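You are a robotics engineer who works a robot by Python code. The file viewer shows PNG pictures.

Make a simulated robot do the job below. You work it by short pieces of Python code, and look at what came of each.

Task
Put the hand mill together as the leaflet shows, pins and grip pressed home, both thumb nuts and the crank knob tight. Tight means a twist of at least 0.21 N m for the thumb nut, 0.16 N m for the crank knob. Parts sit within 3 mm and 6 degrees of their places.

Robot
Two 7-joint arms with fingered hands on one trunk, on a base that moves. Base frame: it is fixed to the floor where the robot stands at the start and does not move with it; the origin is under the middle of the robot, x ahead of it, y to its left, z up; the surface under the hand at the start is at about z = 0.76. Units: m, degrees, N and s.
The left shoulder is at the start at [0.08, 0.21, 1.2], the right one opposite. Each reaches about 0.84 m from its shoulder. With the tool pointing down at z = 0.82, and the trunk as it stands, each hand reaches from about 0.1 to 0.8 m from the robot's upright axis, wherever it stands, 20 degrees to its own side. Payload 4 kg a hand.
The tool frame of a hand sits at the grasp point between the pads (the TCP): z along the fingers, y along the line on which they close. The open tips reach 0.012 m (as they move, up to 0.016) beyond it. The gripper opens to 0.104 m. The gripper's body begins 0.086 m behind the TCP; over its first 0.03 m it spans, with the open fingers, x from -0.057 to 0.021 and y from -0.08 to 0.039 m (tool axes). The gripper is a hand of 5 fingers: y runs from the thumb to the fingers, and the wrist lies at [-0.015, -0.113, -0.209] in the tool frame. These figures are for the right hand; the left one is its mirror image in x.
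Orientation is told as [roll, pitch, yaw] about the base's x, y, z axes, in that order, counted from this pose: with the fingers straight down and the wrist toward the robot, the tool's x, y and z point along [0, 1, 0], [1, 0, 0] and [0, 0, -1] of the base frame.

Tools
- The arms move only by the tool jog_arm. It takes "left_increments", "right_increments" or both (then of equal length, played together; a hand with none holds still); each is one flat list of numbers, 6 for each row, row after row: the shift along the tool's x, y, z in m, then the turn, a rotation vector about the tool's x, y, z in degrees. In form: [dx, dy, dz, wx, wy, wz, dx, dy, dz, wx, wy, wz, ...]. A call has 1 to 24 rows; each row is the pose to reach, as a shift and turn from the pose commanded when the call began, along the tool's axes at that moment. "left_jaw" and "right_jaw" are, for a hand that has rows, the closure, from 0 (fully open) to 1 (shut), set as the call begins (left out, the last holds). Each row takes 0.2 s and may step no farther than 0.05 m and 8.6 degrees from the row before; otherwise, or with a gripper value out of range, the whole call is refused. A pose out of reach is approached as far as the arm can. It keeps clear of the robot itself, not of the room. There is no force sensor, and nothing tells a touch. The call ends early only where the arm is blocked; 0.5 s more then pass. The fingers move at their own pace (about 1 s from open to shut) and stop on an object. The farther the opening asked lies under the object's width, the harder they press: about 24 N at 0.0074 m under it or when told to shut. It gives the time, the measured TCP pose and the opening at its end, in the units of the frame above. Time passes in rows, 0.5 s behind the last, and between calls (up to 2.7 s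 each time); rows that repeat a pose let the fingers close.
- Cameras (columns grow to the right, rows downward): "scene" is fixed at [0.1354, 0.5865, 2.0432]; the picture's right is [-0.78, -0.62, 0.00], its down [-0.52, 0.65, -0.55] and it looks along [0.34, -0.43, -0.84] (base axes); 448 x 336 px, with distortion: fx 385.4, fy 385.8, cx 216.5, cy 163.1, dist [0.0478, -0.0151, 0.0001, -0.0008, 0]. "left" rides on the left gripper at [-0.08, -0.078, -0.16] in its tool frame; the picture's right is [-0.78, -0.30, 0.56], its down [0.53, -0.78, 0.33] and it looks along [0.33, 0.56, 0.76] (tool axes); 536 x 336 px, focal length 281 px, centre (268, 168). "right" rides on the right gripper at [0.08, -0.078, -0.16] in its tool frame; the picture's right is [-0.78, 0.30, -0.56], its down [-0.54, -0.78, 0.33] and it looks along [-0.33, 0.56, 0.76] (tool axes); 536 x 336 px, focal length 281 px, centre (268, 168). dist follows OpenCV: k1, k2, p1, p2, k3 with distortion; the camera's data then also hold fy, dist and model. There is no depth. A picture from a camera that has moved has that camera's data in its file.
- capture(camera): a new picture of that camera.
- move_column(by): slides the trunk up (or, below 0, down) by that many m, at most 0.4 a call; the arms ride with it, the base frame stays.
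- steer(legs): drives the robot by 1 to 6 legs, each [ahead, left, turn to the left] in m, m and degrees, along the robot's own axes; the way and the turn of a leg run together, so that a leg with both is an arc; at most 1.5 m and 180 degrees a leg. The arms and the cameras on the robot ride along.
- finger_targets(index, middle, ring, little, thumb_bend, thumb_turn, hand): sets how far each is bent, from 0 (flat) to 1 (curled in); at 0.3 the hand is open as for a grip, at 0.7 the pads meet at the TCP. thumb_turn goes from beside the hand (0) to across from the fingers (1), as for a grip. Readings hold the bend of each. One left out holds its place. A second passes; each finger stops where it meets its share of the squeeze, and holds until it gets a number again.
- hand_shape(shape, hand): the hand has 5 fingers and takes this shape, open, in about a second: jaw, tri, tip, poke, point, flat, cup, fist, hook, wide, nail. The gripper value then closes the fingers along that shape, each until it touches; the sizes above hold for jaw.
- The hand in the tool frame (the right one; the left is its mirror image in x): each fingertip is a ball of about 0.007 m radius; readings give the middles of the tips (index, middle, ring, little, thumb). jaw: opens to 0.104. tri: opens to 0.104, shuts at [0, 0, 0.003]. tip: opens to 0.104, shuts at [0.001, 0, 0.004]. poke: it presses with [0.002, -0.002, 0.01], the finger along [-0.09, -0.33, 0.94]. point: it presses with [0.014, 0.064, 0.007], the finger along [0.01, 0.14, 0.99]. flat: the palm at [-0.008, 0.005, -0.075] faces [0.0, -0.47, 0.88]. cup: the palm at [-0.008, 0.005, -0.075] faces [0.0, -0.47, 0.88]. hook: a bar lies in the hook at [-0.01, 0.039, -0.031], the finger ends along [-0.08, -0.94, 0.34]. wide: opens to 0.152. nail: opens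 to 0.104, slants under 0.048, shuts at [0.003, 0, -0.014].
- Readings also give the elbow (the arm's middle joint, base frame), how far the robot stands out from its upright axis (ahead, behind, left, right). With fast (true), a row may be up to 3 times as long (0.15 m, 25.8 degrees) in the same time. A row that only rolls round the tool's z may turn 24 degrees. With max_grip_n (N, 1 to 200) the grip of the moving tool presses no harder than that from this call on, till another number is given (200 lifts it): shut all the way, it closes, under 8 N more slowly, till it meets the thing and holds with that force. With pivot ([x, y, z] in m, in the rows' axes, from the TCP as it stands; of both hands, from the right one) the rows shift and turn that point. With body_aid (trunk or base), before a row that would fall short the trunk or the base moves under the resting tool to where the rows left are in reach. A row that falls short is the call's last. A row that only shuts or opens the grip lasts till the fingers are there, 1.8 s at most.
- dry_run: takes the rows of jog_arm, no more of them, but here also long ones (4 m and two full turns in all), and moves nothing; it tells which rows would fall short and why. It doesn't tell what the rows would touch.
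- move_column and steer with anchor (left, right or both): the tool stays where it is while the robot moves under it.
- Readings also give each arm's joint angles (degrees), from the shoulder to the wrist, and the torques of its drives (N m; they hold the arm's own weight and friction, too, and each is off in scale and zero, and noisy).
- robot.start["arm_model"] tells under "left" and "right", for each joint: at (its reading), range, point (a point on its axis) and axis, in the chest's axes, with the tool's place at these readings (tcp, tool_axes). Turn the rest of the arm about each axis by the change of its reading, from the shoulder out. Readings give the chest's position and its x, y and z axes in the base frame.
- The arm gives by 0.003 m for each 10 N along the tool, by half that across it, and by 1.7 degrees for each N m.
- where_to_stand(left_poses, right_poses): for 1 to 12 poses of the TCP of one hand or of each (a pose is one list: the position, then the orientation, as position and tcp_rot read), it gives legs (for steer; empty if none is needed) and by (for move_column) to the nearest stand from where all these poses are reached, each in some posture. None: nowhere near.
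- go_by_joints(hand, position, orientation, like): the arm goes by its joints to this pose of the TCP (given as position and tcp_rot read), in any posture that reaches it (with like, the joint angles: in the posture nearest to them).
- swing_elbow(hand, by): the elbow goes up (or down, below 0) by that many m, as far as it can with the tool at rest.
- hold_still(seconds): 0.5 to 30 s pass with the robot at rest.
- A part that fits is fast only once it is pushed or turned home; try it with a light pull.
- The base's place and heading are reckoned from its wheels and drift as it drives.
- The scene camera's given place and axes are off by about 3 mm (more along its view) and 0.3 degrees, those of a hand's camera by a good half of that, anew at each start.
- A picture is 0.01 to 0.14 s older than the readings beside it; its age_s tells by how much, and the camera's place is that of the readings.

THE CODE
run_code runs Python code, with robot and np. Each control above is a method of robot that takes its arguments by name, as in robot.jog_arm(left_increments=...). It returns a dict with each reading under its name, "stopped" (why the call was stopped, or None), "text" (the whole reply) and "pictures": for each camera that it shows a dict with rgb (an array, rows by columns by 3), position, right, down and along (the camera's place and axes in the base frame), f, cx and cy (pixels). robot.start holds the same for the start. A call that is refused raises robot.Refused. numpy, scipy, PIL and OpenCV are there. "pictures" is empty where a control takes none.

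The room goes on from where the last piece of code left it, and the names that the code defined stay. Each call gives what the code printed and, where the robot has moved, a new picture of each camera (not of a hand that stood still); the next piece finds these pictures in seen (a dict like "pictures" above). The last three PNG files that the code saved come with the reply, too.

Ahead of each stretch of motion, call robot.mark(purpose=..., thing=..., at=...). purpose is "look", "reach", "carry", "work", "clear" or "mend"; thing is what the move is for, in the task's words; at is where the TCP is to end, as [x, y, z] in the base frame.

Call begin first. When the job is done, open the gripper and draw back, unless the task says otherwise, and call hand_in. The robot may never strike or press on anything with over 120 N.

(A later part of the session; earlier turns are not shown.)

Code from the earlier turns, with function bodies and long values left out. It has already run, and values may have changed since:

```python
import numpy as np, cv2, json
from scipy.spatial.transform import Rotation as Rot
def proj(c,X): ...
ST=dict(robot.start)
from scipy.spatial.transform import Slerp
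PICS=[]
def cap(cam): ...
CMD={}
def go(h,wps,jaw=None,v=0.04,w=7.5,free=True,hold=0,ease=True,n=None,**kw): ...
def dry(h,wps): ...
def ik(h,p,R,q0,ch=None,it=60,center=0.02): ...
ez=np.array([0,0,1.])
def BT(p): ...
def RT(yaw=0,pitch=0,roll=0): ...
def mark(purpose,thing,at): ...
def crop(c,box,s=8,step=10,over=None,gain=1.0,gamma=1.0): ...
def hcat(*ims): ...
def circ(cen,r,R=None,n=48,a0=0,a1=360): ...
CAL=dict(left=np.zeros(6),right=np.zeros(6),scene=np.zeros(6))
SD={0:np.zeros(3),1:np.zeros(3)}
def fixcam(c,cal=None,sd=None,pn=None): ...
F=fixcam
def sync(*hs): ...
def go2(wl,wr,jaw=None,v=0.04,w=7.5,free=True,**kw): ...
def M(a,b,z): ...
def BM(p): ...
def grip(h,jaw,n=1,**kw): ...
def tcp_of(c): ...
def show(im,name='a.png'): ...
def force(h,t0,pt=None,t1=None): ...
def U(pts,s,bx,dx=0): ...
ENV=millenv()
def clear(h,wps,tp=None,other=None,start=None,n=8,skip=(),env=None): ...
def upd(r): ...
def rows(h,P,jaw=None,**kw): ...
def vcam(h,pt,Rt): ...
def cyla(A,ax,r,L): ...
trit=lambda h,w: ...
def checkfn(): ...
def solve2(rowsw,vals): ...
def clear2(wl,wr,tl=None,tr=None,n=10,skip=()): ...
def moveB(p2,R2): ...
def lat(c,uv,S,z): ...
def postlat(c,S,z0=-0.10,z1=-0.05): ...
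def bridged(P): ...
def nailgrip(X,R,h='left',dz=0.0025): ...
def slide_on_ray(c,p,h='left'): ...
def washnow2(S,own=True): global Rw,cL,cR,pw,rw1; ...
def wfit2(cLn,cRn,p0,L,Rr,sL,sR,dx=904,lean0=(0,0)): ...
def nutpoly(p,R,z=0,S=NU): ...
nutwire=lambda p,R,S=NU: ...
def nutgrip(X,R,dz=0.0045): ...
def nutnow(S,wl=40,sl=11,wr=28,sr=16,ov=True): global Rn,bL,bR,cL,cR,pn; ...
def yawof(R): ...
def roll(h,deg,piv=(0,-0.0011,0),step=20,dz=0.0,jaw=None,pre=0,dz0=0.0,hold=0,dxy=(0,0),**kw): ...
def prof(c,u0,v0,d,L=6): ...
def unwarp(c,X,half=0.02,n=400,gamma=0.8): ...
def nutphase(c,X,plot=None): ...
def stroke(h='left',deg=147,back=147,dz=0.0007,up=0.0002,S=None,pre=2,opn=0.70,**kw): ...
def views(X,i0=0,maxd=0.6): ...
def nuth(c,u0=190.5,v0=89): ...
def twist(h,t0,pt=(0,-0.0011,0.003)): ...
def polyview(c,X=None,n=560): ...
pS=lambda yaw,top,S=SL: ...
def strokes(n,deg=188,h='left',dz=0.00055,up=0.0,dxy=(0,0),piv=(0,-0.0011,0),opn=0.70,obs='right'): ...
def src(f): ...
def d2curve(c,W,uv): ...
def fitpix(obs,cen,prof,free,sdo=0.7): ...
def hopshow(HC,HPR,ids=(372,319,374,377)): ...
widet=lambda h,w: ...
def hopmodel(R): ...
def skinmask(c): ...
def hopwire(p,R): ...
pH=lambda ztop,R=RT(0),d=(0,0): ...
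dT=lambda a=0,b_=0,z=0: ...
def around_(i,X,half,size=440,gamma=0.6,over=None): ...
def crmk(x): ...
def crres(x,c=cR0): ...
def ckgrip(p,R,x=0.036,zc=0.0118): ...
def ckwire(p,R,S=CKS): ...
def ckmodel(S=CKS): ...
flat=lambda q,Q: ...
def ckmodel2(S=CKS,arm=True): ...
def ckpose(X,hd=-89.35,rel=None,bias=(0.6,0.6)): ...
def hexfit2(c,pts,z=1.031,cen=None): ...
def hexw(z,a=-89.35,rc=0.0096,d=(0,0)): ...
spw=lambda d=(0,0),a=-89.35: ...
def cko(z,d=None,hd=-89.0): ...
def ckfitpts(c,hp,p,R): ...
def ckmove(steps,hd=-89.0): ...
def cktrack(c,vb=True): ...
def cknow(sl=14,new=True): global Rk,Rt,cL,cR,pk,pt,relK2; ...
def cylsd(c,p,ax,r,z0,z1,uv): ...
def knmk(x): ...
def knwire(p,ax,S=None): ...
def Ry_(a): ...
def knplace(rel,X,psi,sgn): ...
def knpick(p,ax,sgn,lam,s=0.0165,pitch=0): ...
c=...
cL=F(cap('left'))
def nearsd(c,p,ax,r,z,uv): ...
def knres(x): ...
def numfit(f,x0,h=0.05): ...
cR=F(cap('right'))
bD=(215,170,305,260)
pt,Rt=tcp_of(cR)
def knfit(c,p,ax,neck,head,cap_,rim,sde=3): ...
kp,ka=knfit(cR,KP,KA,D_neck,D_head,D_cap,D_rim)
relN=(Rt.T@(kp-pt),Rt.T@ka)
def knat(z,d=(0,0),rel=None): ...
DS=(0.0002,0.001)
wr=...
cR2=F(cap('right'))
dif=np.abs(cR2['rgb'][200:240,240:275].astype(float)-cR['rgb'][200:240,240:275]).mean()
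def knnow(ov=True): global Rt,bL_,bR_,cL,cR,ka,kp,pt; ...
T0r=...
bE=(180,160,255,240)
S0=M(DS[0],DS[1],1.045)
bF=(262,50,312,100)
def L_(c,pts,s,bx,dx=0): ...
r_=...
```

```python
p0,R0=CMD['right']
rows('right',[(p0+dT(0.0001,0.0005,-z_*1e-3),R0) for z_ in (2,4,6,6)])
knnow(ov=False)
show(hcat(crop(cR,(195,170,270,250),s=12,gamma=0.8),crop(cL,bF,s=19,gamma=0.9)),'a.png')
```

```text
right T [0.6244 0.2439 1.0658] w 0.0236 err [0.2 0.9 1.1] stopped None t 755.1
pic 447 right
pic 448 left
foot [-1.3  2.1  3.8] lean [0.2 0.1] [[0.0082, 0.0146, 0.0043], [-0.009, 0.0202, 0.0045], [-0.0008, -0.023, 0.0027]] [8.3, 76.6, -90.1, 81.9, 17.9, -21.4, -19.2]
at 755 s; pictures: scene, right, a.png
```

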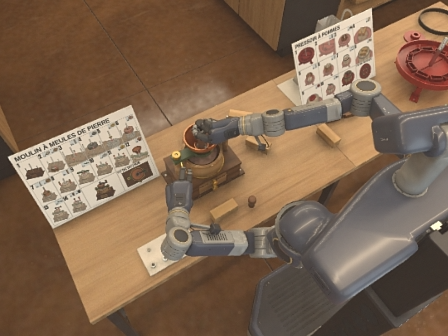

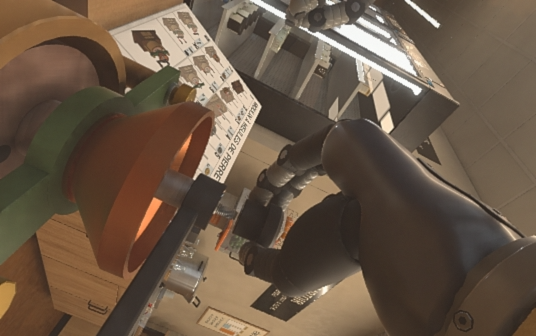

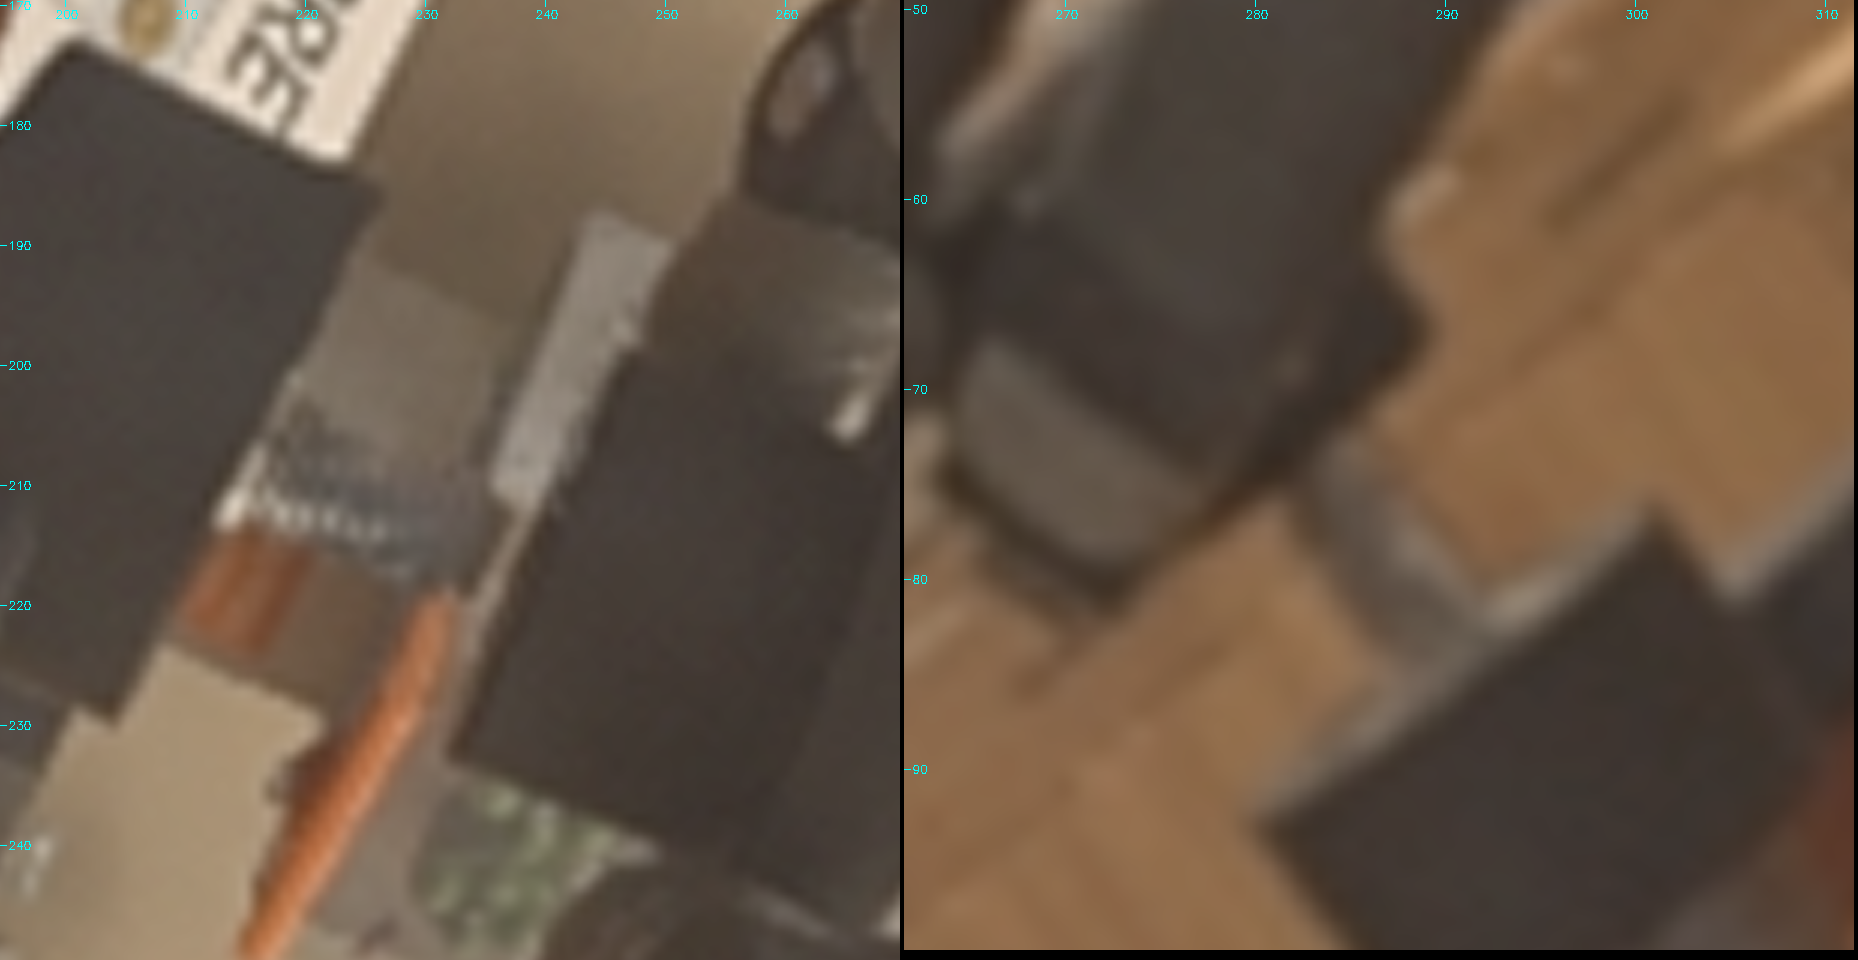

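```python
bG=(195,170,270,250)
for nm,pts in (('hub L',[(80,40),(200,98),(385,188)]),('hub R',[(115,732)]),('shoulder L,R',[(300,368),(215,528)]),('knob L',[(620,352)]),('knob R',[(447,762),(530,793),(620,830)])):
    r_=L_(cR,pts,12,bG);print('right',nm,[round(a[0],1) for a in r_],[round(a[2],4) for a in r_])
for nm,pts in (('hub L',[(1250,822),(1300,890),(1345,945)]),('hub R',[(1660,508),(1700,560)]),('thread L',[(1290,510),(1330,580),(1380,660)]),('thread R',[(1380,470),(1435,540),(1480,595)]),('knob R',[(1435,335),(1408,290),(1385,260)])):
    r_=L_(cL,pts,19,bF,904);print('left',nm,[round(a[0],1) for a in r_],[round(a[2],4) for a in r_])
```

```text
right hub L [np.float64(17.3), np.float64(17.1), np.float64(16.9)] [np.float64(1.0134), np.float64(1.0209), np.float64(1.0326)]
right hub R [np.float64(-16.7)] [np.float64(1.0322)]
right shoulder L,R [np.float64(5.6), np.float64(-4.4)] [np.float64(1.0327), np.float64(1.0323)]
right knob L [np.float64(14.1)] [np.float64(1.0489)]
right knob R [np.float64(-10.9), np.float64(-10.6), np.float64(-10.4)] [np.float64(1.0497), np.float64(1.0547), np.float64(1.0603)]
left hub L [np.float64(17.1), np.float64(17.2), np.float64(17.1)] [np.float64(1.0309), np.float64(1.0253), np.float64(1.0206)]
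left hub R [np.float64(-15.7), np.float64(-15.8)] [np.float64(1.0298), np.float64(1.0256)]
left thread L [np.float64(3.0), np.float64(3.6), np.float64(4.1)] [np.float64(1.0447), np.float64(1.0397), np.float64(1.0336)]
left thread R [np.float64(-3.0), np.float64(-3.2), np.float64(-3.4)] [np.float64(1.043), np.float64(1.0373), np.float64(1.0328)]
left knob R [np.float64(-10.8), np.float64(-11.1), np.float64(-11.0)] [np.float64(1.0473), np.float64(1.0505), np.float64(1.0529)]
at 755 s; pictures: none, as the robot has not moved
```

```python
p0,R0=CMD['right']
rows('right',[(p0+dT(0,-0.0013,-z_*1e-3),R0) for z_ in (0,1.5,3.5,5.5)])
print(force('right',T0r));knnow(ov=False)
show(hcat(crop(cR,(205,175,280,255),s=12,gamma=0.7),crop(cL,bF,s=19,gamma=0.8)),'a.png')
```

```text
right T [0.6236 0.2417 1.0596] w 0.0246 err [-0.6 -0.   0.4] stopped None t 756.4
(array([-3.9, -2.7, -0.2]), array([ 0.2,  0.2,  0.3, -0.2,  0. ,  0. ,  0.1]))
pic 449 right
pic 450 left
foot [-1.6 -0.4 -2.2] lean [0.1 0.1] [[0.0096, 0.0149, 0.0042], [-0.009, 0.0202, 0.0045], [-0.0008, -0.023, 0.0027]] [8.7, 75.6, -90.0, 81.9, 16.9, -21.2, -19.3]
at 756 s; pictures: scene, right, a.png
```

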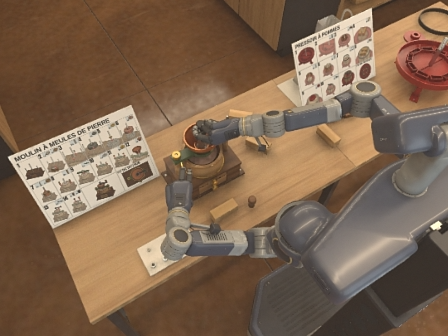

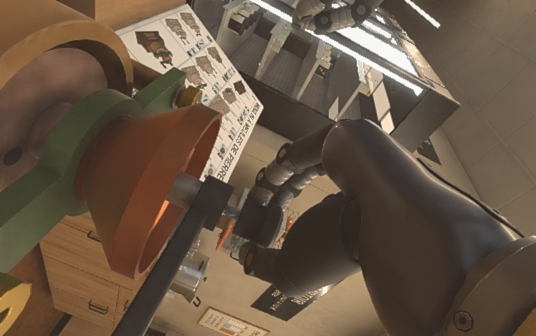

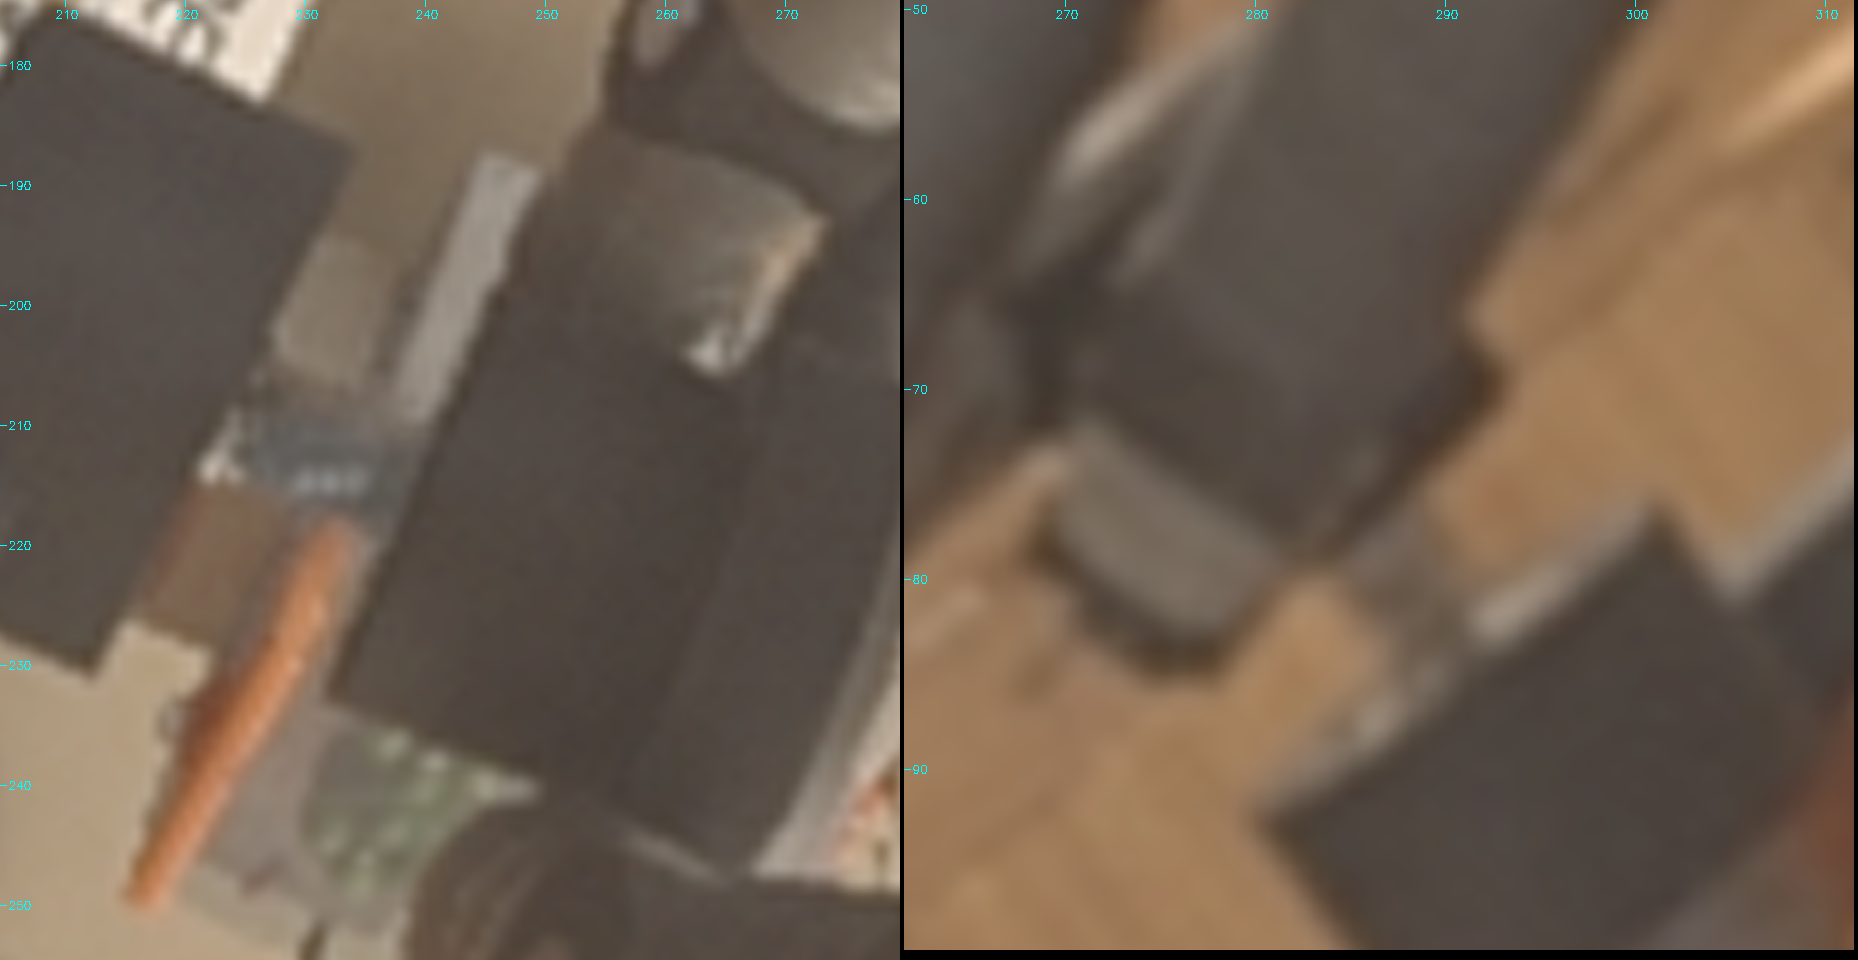

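```python
p0,R0=CMD['right']
rows('right',[(p0+dT(0.0003,0.0002,-z_*1e-3),R0) for z_ in (2,4,6)])
print(force('right',T0r));knnow(ov=False)
show(hcat(crop(cR,(205,175,280,255),s=12,gamma=0.7),crop(cL,bF,s=19,gamma=0.8)),'a.png')
```

```text
right T [0.6261 0.2418 1.0536] w 0.0243 err [ 1.6 -0.1  0.4] stopped None t 757.2
(array([-5. , -3.4, -3.3]), array([ 0.3, -0.1,  0.1, -0.1,  0.1,  0. , -0. ]))
pic 451 right
pic 452 left
foot [ 0.6 -0.3 -7.5] lean [ 0.  -0.1] [[0.0093, 0.0166, 0.0047], [-0.009, 0.0202, 0.0045], [-0.0009, -0.022, 0.0036]] [8.7, 74.5, -89.9, 81.5, 15.9, -20.6, -19.5]
at 757 s; pictures: scene, right, a.png
```

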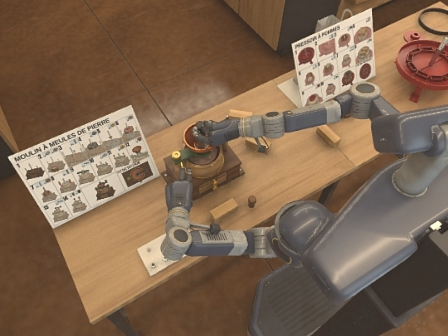

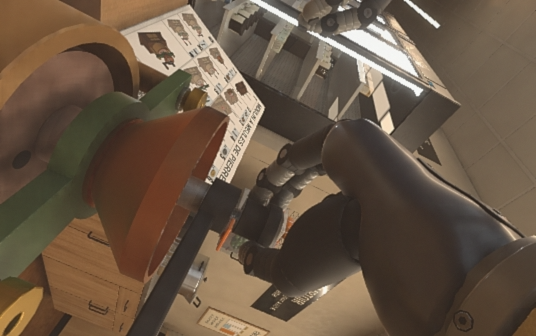

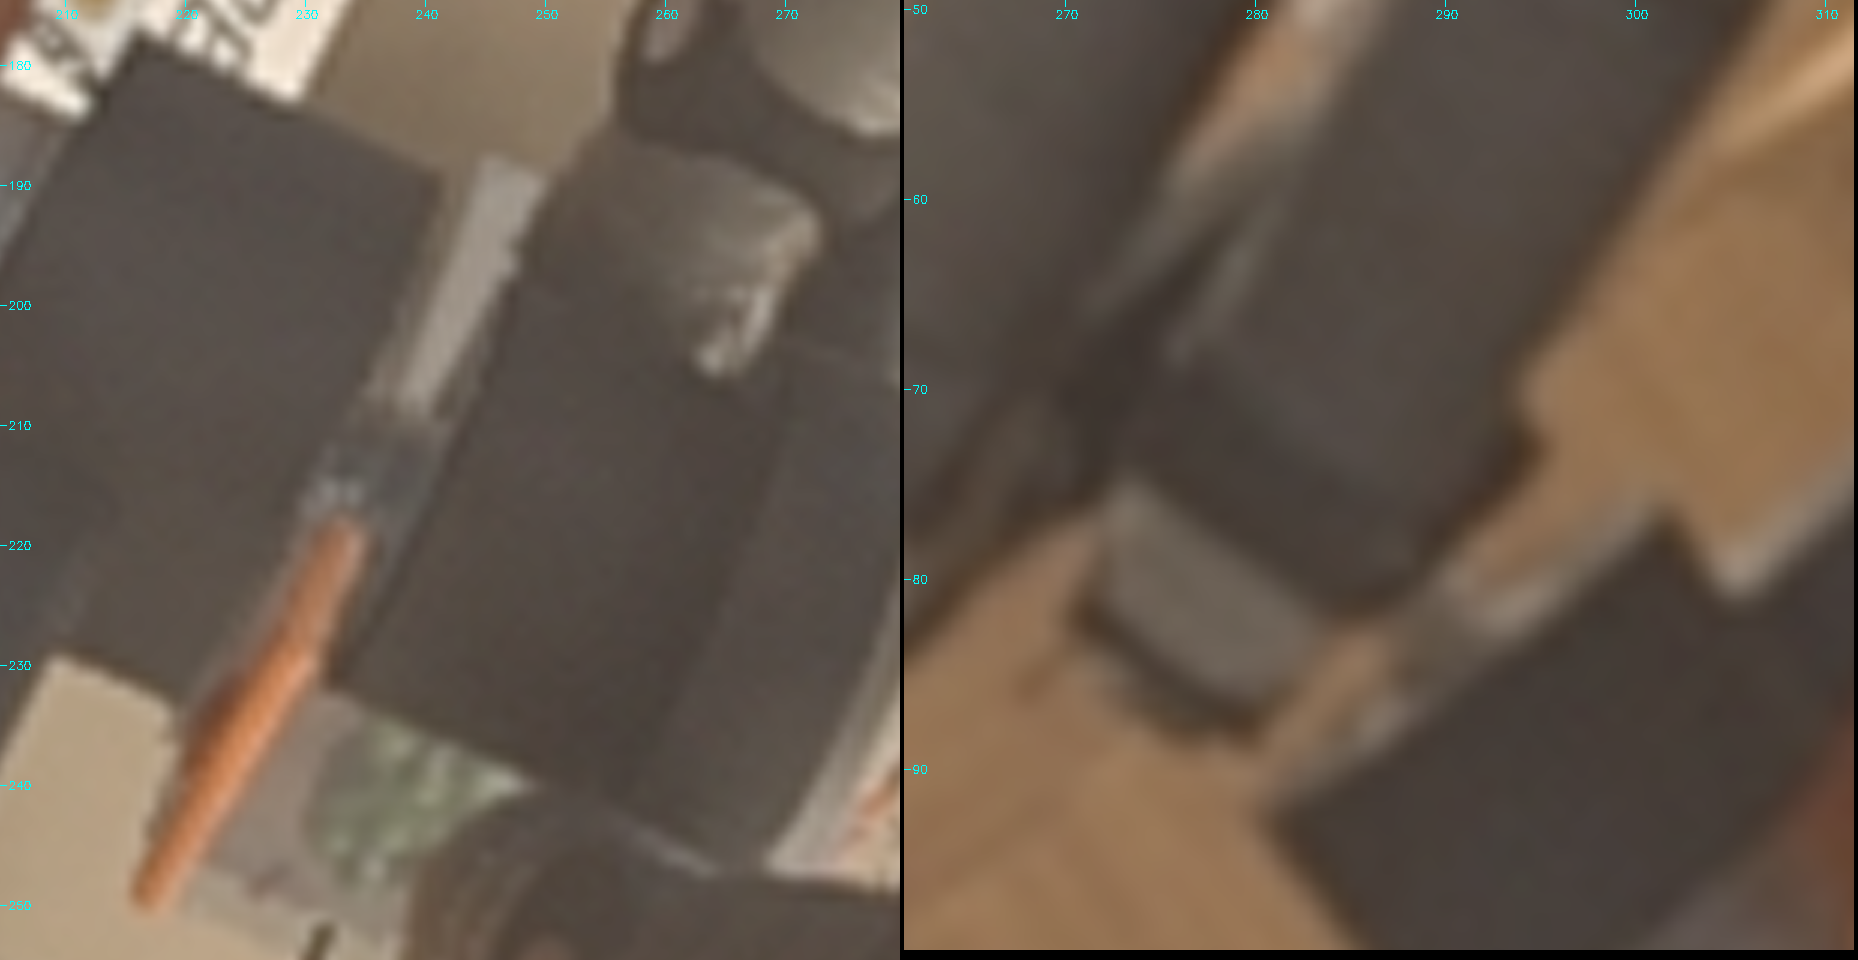

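```python
ENV['knob']=cyla(M(DS[0],DS[1],1.038),ez,0.0159,0.028);ENV['cpeg']=cyla(M(0,-0.104,1.02),ez,0.004,0.022)
UP=0.10*ez;pl,Rl=CMD['left'];pr,Rr=CMD['right']
PN=lambda yaw,z:(M(DS[0],DS[1],z)-RT(yaw)@np.array([0,-0.0011,0]),RT(yaw))
clear('right',[(pr+UP,Rr)],tp=trit('right',0.042),skip=('knob','spindle'))
obsR2=(M(-0.04,-0.285,1.0),RT(52,-38))
wl=[(M(-0.13,0.12,1.10),RT(-15,-28)),(M(-0.07,0.07,1.115),RT(25,-14)),(M(-0.015,0.015,1.11),RT(70,-3)),PN(90,1.09)]
sl_=Slerp([0,1],Rot.from_matrix([Rr,obsR2[1]]))
wr=[(M(-0.04,-0.09,1.145),sl_(0.2).as_matrix()),(M(-0.05,-0.19,1.11),sl_(0.55).as_matrix()),(M(-0.045,-0.26,1.05),sl_(0.85).as_matrix()),obsR2]
sv=dict(CMD);CMD['left']=(pl+UP,Rl);CMD['right']=(pr+UP,Rr)
try:
    clear2(wl,wr,trit('left',0.06),trit('right',0.042))
finally:
    CMD.update(sv)
c=vcam('right',*obsR2);print(proj(c,np.array([M(0,0,1.035),M(0,-0.104,1.04)])).round())
for yy in (95,90,80,45,0,-45,-90,-100):
    P_=PN(yy,1.06-0.10);r_=ik('left',P_[0],P_[1],[-30,60,30,60,-60,-100,80] if yy>0 else [0,60,15,50,15,-100,-80]);print(yy,np.round(r_[0]),round(r_[1],2),end=' ')
    clear('left',[PN(yy-1,1.056)],start=PN(yy,1.056),tp=trit('left',0.034),other=obsR2,skip=('knob','spindle','sleeve'))
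```

```text
right {'hub': (22, np.float64(0.12), 19), 'sleeve': (25, np.float64(0.12), 19)}
hands 101 0.0
left {'knob': (21, np.float64(4.0), 51)}
right {}
Traceback (most recent call last):
  File "code447", line 14, in <module>
    c=vcam('right',*obsR2);print(proj(c,np.array([M(0,0,1.035),M(0,-0.104,1.04)])).round())
  File "code182", line 2, in vcam
    c=dict(F(PICS[182] if h=='right' else PICS[183]));cp,cRm=CAMT[h];c['position']=pt+Rt@cp;c['right'],c['down'],c['along']=[Rt@v for v in cRm];return c
           ~^^^^^^^^^^^^^^^^^^^^^^^^^^^^^^^^^^^^^^^^
AttributeError: 'function' object has no attribute 'get'
at 757 s; pictures: none, as the robot has not moved
```

```python
import traceback
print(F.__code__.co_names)
try:
    src(F)
except Exception as e: print(e)
try:
    src(fixcam)
except Exception as e: print(e)
try:
    c=cap('left')
except Exception:
    traceback.print_exc()
print(type(PN), type(PICS), len(PICS))
```

```text
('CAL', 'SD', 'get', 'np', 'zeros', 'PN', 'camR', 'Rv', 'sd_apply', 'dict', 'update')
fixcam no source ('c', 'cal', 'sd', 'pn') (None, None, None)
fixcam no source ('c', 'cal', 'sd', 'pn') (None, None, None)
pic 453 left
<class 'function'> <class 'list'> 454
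at 757 s; pictures: none, as the robot has not moved
```

```python
import dis
dis.dis(F)
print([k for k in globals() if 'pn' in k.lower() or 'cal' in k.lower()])
print(CAL); print(SD)
c=PICS[-1]; print({k:(v if k!='rgb' else None) for k,v in c.items()})
```

```text
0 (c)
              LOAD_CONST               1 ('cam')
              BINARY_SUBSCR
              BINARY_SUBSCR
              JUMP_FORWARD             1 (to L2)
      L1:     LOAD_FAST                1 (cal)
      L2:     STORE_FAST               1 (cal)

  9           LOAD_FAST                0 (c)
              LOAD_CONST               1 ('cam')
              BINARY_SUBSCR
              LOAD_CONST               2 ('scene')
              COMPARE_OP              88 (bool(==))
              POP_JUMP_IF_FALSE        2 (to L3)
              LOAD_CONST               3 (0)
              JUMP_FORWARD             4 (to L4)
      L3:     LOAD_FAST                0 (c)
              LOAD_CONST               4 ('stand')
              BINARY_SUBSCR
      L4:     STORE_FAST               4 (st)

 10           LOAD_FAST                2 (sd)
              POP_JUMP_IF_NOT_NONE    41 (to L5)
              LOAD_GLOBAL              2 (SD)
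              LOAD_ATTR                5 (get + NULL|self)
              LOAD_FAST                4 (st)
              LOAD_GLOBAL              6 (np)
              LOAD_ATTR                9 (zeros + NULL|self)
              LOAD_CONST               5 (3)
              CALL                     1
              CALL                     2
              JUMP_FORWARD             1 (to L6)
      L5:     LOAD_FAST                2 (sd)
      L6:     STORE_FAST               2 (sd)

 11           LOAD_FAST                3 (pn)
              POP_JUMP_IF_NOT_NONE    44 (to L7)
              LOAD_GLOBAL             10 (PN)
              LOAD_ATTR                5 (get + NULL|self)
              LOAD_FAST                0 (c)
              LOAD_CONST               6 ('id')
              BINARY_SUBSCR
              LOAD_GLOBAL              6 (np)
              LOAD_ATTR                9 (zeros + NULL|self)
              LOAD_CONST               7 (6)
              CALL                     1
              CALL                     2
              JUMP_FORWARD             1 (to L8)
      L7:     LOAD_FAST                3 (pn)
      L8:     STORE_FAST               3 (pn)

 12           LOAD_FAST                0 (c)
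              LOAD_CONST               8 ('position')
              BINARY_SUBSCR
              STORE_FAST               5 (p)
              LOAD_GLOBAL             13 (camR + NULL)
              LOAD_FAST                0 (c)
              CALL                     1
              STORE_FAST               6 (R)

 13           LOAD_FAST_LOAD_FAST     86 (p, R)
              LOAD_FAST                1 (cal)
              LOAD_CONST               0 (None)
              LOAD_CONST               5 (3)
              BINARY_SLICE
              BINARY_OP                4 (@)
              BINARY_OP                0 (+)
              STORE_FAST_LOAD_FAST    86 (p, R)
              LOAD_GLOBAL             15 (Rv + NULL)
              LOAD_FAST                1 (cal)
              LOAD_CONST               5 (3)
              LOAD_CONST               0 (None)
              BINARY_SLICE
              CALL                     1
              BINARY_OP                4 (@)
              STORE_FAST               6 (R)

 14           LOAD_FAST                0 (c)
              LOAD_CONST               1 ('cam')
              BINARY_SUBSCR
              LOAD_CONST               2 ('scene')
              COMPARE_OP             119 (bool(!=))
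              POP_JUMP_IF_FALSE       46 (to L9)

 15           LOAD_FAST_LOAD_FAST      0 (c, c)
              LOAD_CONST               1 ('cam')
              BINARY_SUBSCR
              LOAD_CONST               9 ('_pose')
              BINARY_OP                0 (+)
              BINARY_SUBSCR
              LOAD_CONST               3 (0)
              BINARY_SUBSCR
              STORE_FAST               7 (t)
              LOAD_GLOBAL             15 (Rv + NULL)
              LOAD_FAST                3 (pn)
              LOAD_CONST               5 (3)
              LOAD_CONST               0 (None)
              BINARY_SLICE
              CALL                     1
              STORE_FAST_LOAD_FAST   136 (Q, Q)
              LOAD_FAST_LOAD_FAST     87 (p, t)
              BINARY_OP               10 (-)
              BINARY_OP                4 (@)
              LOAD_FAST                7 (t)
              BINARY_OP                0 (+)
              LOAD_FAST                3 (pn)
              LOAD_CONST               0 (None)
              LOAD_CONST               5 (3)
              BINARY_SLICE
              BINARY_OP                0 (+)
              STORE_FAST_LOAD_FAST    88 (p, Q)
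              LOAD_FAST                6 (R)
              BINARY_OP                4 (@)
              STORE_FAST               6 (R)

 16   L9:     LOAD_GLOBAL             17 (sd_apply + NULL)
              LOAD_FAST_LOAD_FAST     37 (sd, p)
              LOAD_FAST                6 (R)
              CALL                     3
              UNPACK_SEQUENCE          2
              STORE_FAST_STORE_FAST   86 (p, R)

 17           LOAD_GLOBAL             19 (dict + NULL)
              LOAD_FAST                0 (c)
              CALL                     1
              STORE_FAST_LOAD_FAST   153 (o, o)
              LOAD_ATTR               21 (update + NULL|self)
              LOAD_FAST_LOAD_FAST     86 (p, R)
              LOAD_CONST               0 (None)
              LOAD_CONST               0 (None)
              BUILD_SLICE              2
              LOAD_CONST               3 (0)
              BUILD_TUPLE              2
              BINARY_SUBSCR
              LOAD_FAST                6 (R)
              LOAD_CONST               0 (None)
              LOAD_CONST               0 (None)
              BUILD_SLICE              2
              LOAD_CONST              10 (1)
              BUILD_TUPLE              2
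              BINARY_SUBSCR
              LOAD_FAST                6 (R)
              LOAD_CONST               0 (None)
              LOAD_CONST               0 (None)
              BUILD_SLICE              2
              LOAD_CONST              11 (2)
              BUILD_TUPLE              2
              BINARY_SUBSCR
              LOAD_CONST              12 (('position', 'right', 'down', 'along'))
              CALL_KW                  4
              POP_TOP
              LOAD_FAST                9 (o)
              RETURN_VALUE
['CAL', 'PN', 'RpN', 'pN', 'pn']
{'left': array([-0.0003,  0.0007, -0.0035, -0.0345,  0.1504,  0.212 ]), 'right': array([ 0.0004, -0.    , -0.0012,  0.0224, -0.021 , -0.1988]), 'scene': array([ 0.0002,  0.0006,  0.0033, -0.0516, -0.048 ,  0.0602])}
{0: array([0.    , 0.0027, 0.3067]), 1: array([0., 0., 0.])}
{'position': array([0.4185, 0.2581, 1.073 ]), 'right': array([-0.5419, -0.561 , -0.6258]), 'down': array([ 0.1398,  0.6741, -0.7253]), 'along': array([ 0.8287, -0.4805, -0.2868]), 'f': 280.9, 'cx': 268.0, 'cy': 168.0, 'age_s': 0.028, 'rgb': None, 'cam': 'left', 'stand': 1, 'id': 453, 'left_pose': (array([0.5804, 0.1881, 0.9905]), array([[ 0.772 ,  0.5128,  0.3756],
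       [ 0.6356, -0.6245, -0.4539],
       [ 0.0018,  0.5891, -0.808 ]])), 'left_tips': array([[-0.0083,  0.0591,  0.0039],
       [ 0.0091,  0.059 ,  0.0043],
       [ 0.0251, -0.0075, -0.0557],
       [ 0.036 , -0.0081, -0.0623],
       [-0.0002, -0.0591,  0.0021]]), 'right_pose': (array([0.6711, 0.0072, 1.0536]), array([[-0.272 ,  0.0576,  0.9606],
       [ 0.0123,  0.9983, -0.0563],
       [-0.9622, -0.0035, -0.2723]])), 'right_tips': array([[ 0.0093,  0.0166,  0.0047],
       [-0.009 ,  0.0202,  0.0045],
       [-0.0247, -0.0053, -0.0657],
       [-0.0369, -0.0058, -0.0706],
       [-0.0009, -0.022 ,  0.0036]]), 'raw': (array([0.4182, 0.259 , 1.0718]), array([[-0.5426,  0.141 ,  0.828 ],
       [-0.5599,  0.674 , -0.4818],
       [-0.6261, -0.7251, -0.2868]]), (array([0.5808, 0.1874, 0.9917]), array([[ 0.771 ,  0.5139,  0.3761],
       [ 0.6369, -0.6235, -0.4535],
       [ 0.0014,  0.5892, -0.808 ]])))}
at 757 s; pictures: none, as the robot has not moved
```

```python
PN={}
checkfn()
c=F(PICS[-1]); print(proj(c,M(0,0,1.05)))
import inspect
for f in [vcam,strokes,roll,twist,nutgrip,go2,clear2,around_]:
    try: src(f)
    except Exception as e: print(f,e)
print([(BM(w[0]).round(3),round(yawof(w[1]),1)) for w in wl]); print([(BM(w[0]).round(3),round(yawof(w[1]),1)) for w in wr])
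```

```text
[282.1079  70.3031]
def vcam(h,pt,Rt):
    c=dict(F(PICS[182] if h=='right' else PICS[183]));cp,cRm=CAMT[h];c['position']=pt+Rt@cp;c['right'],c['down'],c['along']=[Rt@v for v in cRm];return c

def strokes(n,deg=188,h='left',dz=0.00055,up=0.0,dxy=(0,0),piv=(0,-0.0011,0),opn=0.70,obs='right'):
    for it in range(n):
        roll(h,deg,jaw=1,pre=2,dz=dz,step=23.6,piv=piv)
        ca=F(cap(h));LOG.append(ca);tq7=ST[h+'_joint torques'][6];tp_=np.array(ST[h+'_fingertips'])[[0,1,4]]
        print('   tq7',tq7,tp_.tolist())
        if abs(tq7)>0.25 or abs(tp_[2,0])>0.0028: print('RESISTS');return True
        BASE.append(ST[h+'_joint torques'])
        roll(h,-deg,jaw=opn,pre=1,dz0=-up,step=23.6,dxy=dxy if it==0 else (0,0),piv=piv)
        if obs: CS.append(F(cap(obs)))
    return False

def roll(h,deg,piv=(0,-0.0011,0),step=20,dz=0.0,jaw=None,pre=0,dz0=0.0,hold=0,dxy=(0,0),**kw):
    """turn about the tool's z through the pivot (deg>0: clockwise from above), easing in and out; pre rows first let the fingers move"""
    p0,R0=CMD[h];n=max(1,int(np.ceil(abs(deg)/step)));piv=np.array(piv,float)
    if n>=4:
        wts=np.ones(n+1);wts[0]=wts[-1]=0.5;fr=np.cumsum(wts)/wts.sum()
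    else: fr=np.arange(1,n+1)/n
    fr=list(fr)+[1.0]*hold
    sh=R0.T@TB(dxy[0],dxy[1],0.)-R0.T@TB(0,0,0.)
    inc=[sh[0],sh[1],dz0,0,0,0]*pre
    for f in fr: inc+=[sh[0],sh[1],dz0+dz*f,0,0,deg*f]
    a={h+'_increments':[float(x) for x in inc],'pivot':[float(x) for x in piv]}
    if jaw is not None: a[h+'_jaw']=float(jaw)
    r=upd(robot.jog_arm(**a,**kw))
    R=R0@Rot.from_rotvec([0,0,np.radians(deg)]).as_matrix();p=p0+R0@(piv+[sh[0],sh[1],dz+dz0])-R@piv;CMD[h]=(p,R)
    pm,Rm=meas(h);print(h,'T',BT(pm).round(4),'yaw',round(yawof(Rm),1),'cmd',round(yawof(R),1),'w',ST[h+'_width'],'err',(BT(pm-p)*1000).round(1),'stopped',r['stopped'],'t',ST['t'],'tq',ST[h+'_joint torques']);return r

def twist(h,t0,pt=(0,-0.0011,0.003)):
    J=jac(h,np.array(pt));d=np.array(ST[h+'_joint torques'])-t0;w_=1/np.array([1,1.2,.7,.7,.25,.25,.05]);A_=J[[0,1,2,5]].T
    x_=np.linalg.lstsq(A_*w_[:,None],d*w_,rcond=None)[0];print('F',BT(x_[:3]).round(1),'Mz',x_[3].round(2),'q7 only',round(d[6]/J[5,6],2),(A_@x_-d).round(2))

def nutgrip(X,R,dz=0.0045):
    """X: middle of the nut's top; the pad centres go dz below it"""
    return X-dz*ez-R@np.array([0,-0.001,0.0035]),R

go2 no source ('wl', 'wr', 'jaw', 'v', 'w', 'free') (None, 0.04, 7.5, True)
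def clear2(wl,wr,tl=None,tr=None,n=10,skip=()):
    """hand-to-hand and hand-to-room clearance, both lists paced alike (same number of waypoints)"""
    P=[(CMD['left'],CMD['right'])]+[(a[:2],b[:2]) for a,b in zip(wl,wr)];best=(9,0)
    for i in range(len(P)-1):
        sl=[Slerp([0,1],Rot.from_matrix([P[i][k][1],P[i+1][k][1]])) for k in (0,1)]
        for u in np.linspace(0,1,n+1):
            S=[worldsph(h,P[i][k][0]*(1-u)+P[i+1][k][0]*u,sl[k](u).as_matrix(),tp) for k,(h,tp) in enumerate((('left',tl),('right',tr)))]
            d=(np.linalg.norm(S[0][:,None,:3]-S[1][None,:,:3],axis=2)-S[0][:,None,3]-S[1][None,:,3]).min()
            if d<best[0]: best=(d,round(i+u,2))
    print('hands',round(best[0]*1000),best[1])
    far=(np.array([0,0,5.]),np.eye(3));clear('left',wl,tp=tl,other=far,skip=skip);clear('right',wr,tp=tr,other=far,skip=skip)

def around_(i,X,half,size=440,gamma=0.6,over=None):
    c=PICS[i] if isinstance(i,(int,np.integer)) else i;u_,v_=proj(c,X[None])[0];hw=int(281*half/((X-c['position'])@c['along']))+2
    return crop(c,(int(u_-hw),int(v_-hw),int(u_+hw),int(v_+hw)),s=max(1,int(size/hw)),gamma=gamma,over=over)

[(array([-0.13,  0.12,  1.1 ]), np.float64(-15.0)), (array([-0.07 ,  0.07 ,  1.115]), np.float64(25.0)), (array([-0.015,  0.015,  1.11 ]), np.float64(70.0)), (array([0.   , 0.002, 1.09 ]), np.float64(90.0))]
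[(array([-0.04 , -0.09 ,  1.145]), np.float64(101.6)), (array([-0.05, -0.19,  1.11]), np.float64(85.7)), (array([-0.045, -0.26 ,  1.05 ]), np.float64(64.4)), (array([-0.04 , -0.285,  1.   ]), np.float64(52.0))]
at 757 s; pictures: none, as the robot has not moved
```

```python
robot.mark(purpose='clear',thing='crank knob',at=[float(x) for x in wr[-1][0]])
grip('right',0.60,n=2)
cL=F(cap('left'));cR=F(cap('right'))
X=M(0,0,1.048)
show(hcat([around_(cL,X,0.04),around_(cR,X,0.04)]))
print(np.array(ST['right_fingertips']))
```

```text
right grip w 0.0412 bend [0.54, 0.54, 0.96, 0.97, 0.54, 1.0] err [-1.9 -1.6  0.4] t 758.9
[[ 0.0087  0.028   0.0042]
 [-0.0086  0.0282  0.0037]
 [-0.0253 -0.0065 -0.0562]
 [-0.0358 -0.0072 -0.0615]
 [ 0.0003 -0.0287  0.0024]]
pic 454 left
pic 455 right
Traceback (most recent call last):
  File "code451", line 5, in <module>
    show(hcat([around_(cL,X,0.04),around_(cR,X,0.04)]))
         ~~~~^^^^^^^^^^^^^^^^^^^^^^^^^^^^^^^^^^^^^^^^^
  File "code11", line 36, in hcat
    H=max(i.shape[0] for i in ims);return np.hstack([np.pad(i,((0,H-i.shape[0]),(0,4),(0,0))) for i in ims])
  File "code11", line 36, in <genexpr>
    H=max(i.shape[0] for i in ims);return np.hstack([np.pad(i,((0,H-i.shape[0]),(0,4),(0,0))) for i in ims])
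          ^^^^^^^
AttributeError: 'list' object has no attribute 'shape'
at 759 s; pictures: scene, right
```

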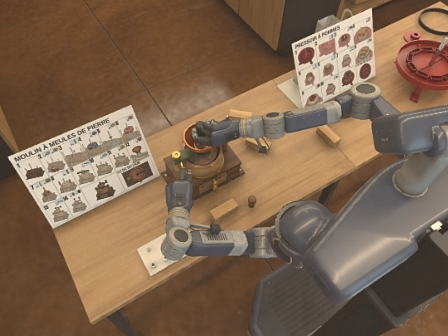

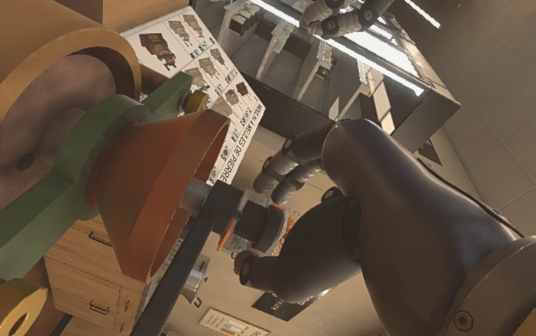

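```python
src(hcat);src(show);src(crop)
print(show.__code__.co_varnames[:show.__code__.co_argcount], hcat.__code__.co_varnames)
show(hcat(around_(cL,X,0.04),around_(cR,X,0.04)))
```

```text
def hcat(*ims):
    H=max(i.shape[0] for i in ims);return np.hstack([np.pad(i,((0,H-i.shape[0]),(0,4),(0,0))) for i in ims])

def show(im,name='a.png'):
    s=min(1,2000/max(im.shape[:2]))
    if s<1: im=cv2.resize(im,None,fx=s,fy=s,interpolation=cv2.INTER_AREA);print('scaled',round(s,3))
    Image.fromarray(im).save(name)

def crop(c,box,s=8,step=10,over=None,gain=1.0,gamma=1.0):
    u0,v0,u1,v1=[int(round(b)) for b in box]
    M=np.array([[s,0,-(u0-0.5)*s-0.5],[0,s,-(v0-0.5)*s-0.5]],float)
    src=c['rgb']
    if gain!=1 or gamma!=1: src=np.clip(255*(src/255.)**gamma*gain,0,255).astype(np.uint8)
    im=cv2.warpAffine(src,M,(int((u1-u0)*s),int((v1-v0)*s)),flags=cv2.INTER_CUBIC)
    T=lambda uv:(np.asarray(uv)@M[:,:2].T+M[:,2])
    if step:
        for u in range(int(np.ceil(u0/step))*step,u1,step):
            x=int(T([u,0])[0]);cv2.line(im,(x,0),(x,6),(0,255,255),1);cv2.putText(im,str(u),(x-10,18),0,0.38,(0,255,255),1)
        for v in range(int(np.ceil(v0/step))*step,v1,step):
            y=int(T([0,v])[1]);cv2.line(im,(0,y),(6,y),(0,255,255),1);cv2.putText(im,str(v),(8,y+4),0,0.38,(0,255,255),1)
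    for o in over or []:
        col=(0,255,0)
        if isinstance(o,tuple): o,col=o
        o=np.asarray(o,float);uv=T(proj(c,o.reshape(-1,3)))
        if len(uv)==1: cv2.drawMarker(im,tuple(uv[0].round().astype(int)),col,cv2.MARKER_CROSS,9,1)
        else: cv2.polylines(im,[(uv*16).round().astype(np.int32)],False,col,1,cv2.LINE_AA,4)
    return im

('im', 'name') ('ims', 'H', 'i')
at 759 s; pictures: a.png
```

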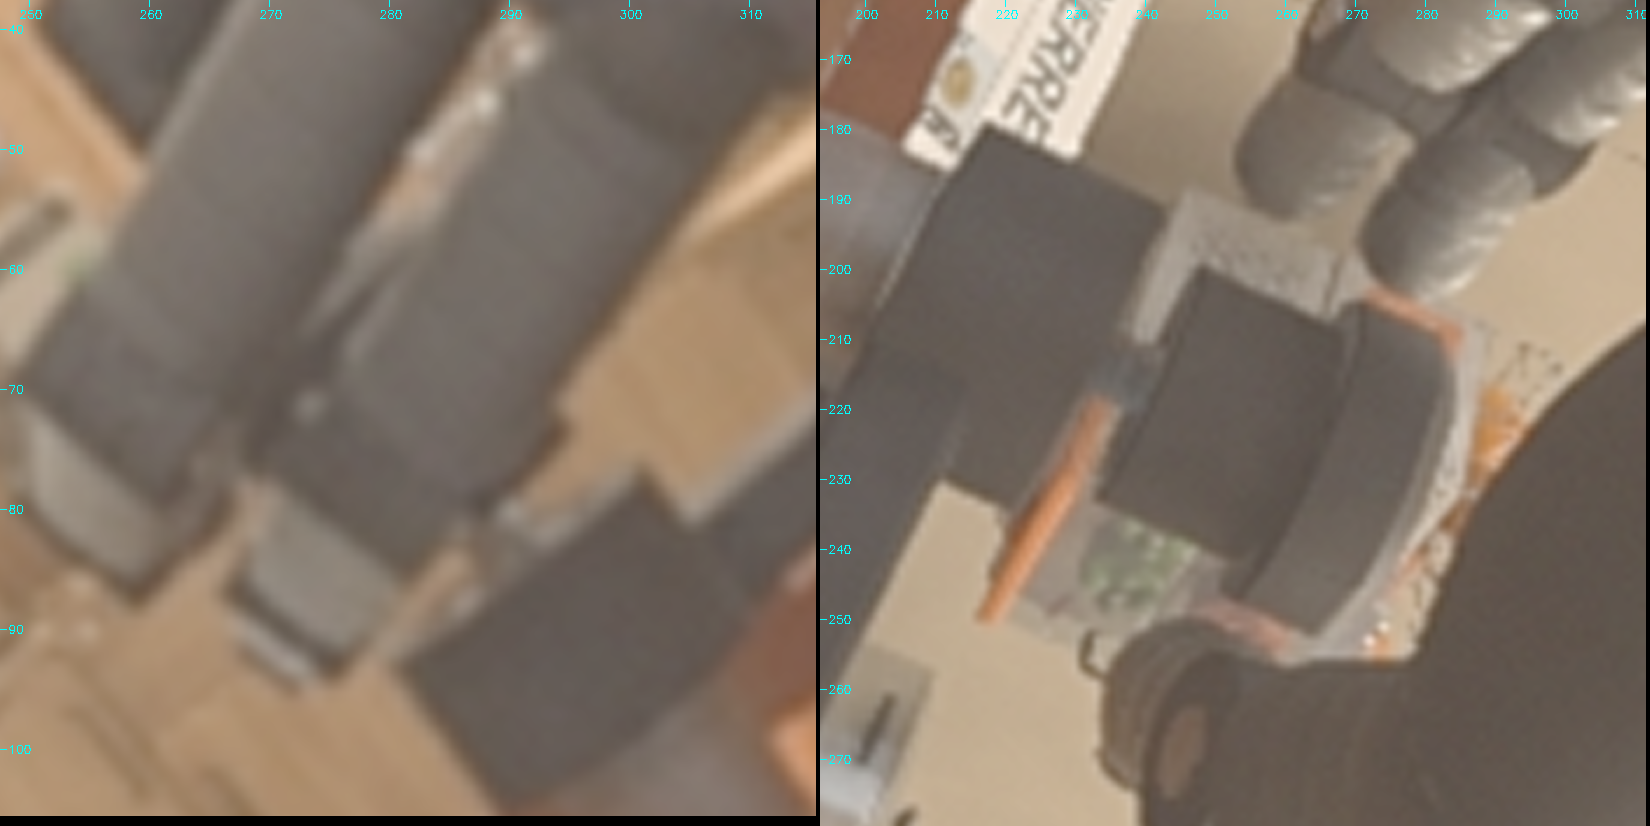

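```python
r=upd(robot.move_column(by=0.10));sync()
for h in ('left','right'): print(h,BM(CMD[h][0]).round(4),round(yawof(CMD[h][1]),1))
src(dry);src(trit)
clear2(wl,wr,tl=trit('left',0.04),tr=trit('right',0.042))
```

```text
left [-0.148   0.1394  1.0891] -30.1
right [-0.0047  0.0002  1.1522] 107.1
dry no source ('h', 'wps') None
trit=lambda h,w:np.array([[0.0085,w/2+0.0075,0.0042],[-0.009,w/2+0.0075,0.0036],[-0.0258,-0.0071,-0.0545],[-0.0361,-0.0083,-0.0624],[0,-w/2-0.0075,0.0028]])*([1,1,1] if h=='right' else [-1,1,1])

hands 108 0.0
left {'knob': (16, np.float64(4.0), 51)}
right {}
at 761 s; pictures: scene, right, left
```

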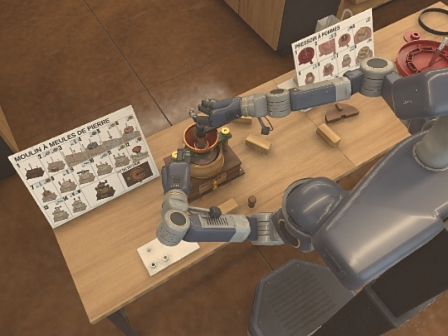

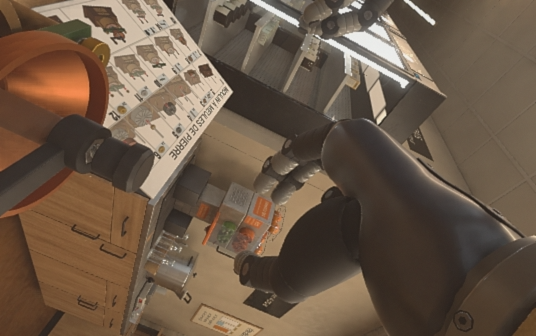

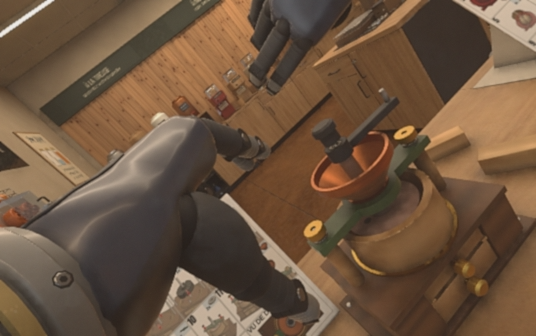

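```python
cL=F(cap('left'));cR=F(cap('right'))
src(knwire); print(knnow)
Pk=M(0.0002,0.001,1.038)
ov=knwire(Pk,ez)
X=M(0,0,1.045)
show(hcat(around_(cL,X,0.035,over=ov),around_(cR,X,0.035,over=ov)))
print(dry('left',wl));print(dry('right',wr))
```

```text
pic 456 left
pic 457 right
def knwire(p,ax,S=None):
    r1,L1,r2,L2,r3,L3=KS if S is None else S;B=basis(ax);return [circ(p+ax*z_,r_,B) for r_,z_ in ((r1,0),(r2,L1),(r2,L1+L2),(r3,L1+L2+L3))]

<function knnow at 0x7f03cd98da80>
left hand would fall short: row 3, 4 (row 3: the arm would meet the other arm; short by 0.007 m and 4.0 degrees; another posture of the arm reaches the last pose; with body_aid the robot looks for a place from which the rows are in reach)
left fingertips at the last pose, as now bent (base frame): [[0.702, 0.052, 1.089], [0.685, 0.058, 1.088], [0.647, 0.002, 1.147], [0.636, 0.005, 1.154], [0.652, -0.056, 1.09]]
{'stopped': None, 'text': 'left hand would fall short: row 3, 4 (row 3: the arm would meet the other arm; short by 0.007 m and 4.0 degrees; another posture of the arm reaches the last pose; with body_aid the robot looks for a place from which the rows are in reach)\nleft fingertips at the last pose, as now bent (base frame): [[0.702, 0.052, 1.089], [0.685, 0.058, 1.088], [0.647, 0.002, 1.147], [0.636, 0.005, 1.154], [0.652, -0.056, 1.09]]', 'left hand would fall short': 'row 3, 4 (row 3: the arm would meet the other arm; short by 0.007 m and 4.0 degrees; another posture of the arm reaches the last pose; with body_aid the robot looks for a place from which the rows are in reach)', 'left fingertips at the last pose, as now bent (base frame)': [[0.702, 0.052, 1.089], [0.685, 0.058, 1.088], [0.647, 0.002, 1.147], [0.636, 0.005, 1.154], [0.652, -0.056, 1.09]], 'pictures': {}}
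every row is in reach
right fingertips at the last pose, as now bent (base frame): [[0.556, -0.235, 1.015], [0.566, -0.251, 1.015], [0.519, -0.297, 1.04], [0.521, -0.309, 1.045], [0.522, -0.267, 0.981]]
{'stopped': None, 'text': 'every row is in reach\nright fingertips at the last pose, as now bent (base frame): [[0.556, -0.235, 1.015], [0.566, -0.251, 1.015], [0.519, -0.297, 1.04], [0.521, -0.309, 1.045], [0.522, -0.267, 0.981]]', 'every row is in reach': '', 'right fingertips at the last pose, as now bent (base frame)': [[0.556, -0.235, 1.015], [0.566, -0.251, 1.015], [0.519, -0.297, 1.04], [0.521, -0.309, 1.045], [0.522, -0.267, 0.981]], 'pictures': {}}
at 761 s; pictures: scene, a.png
```

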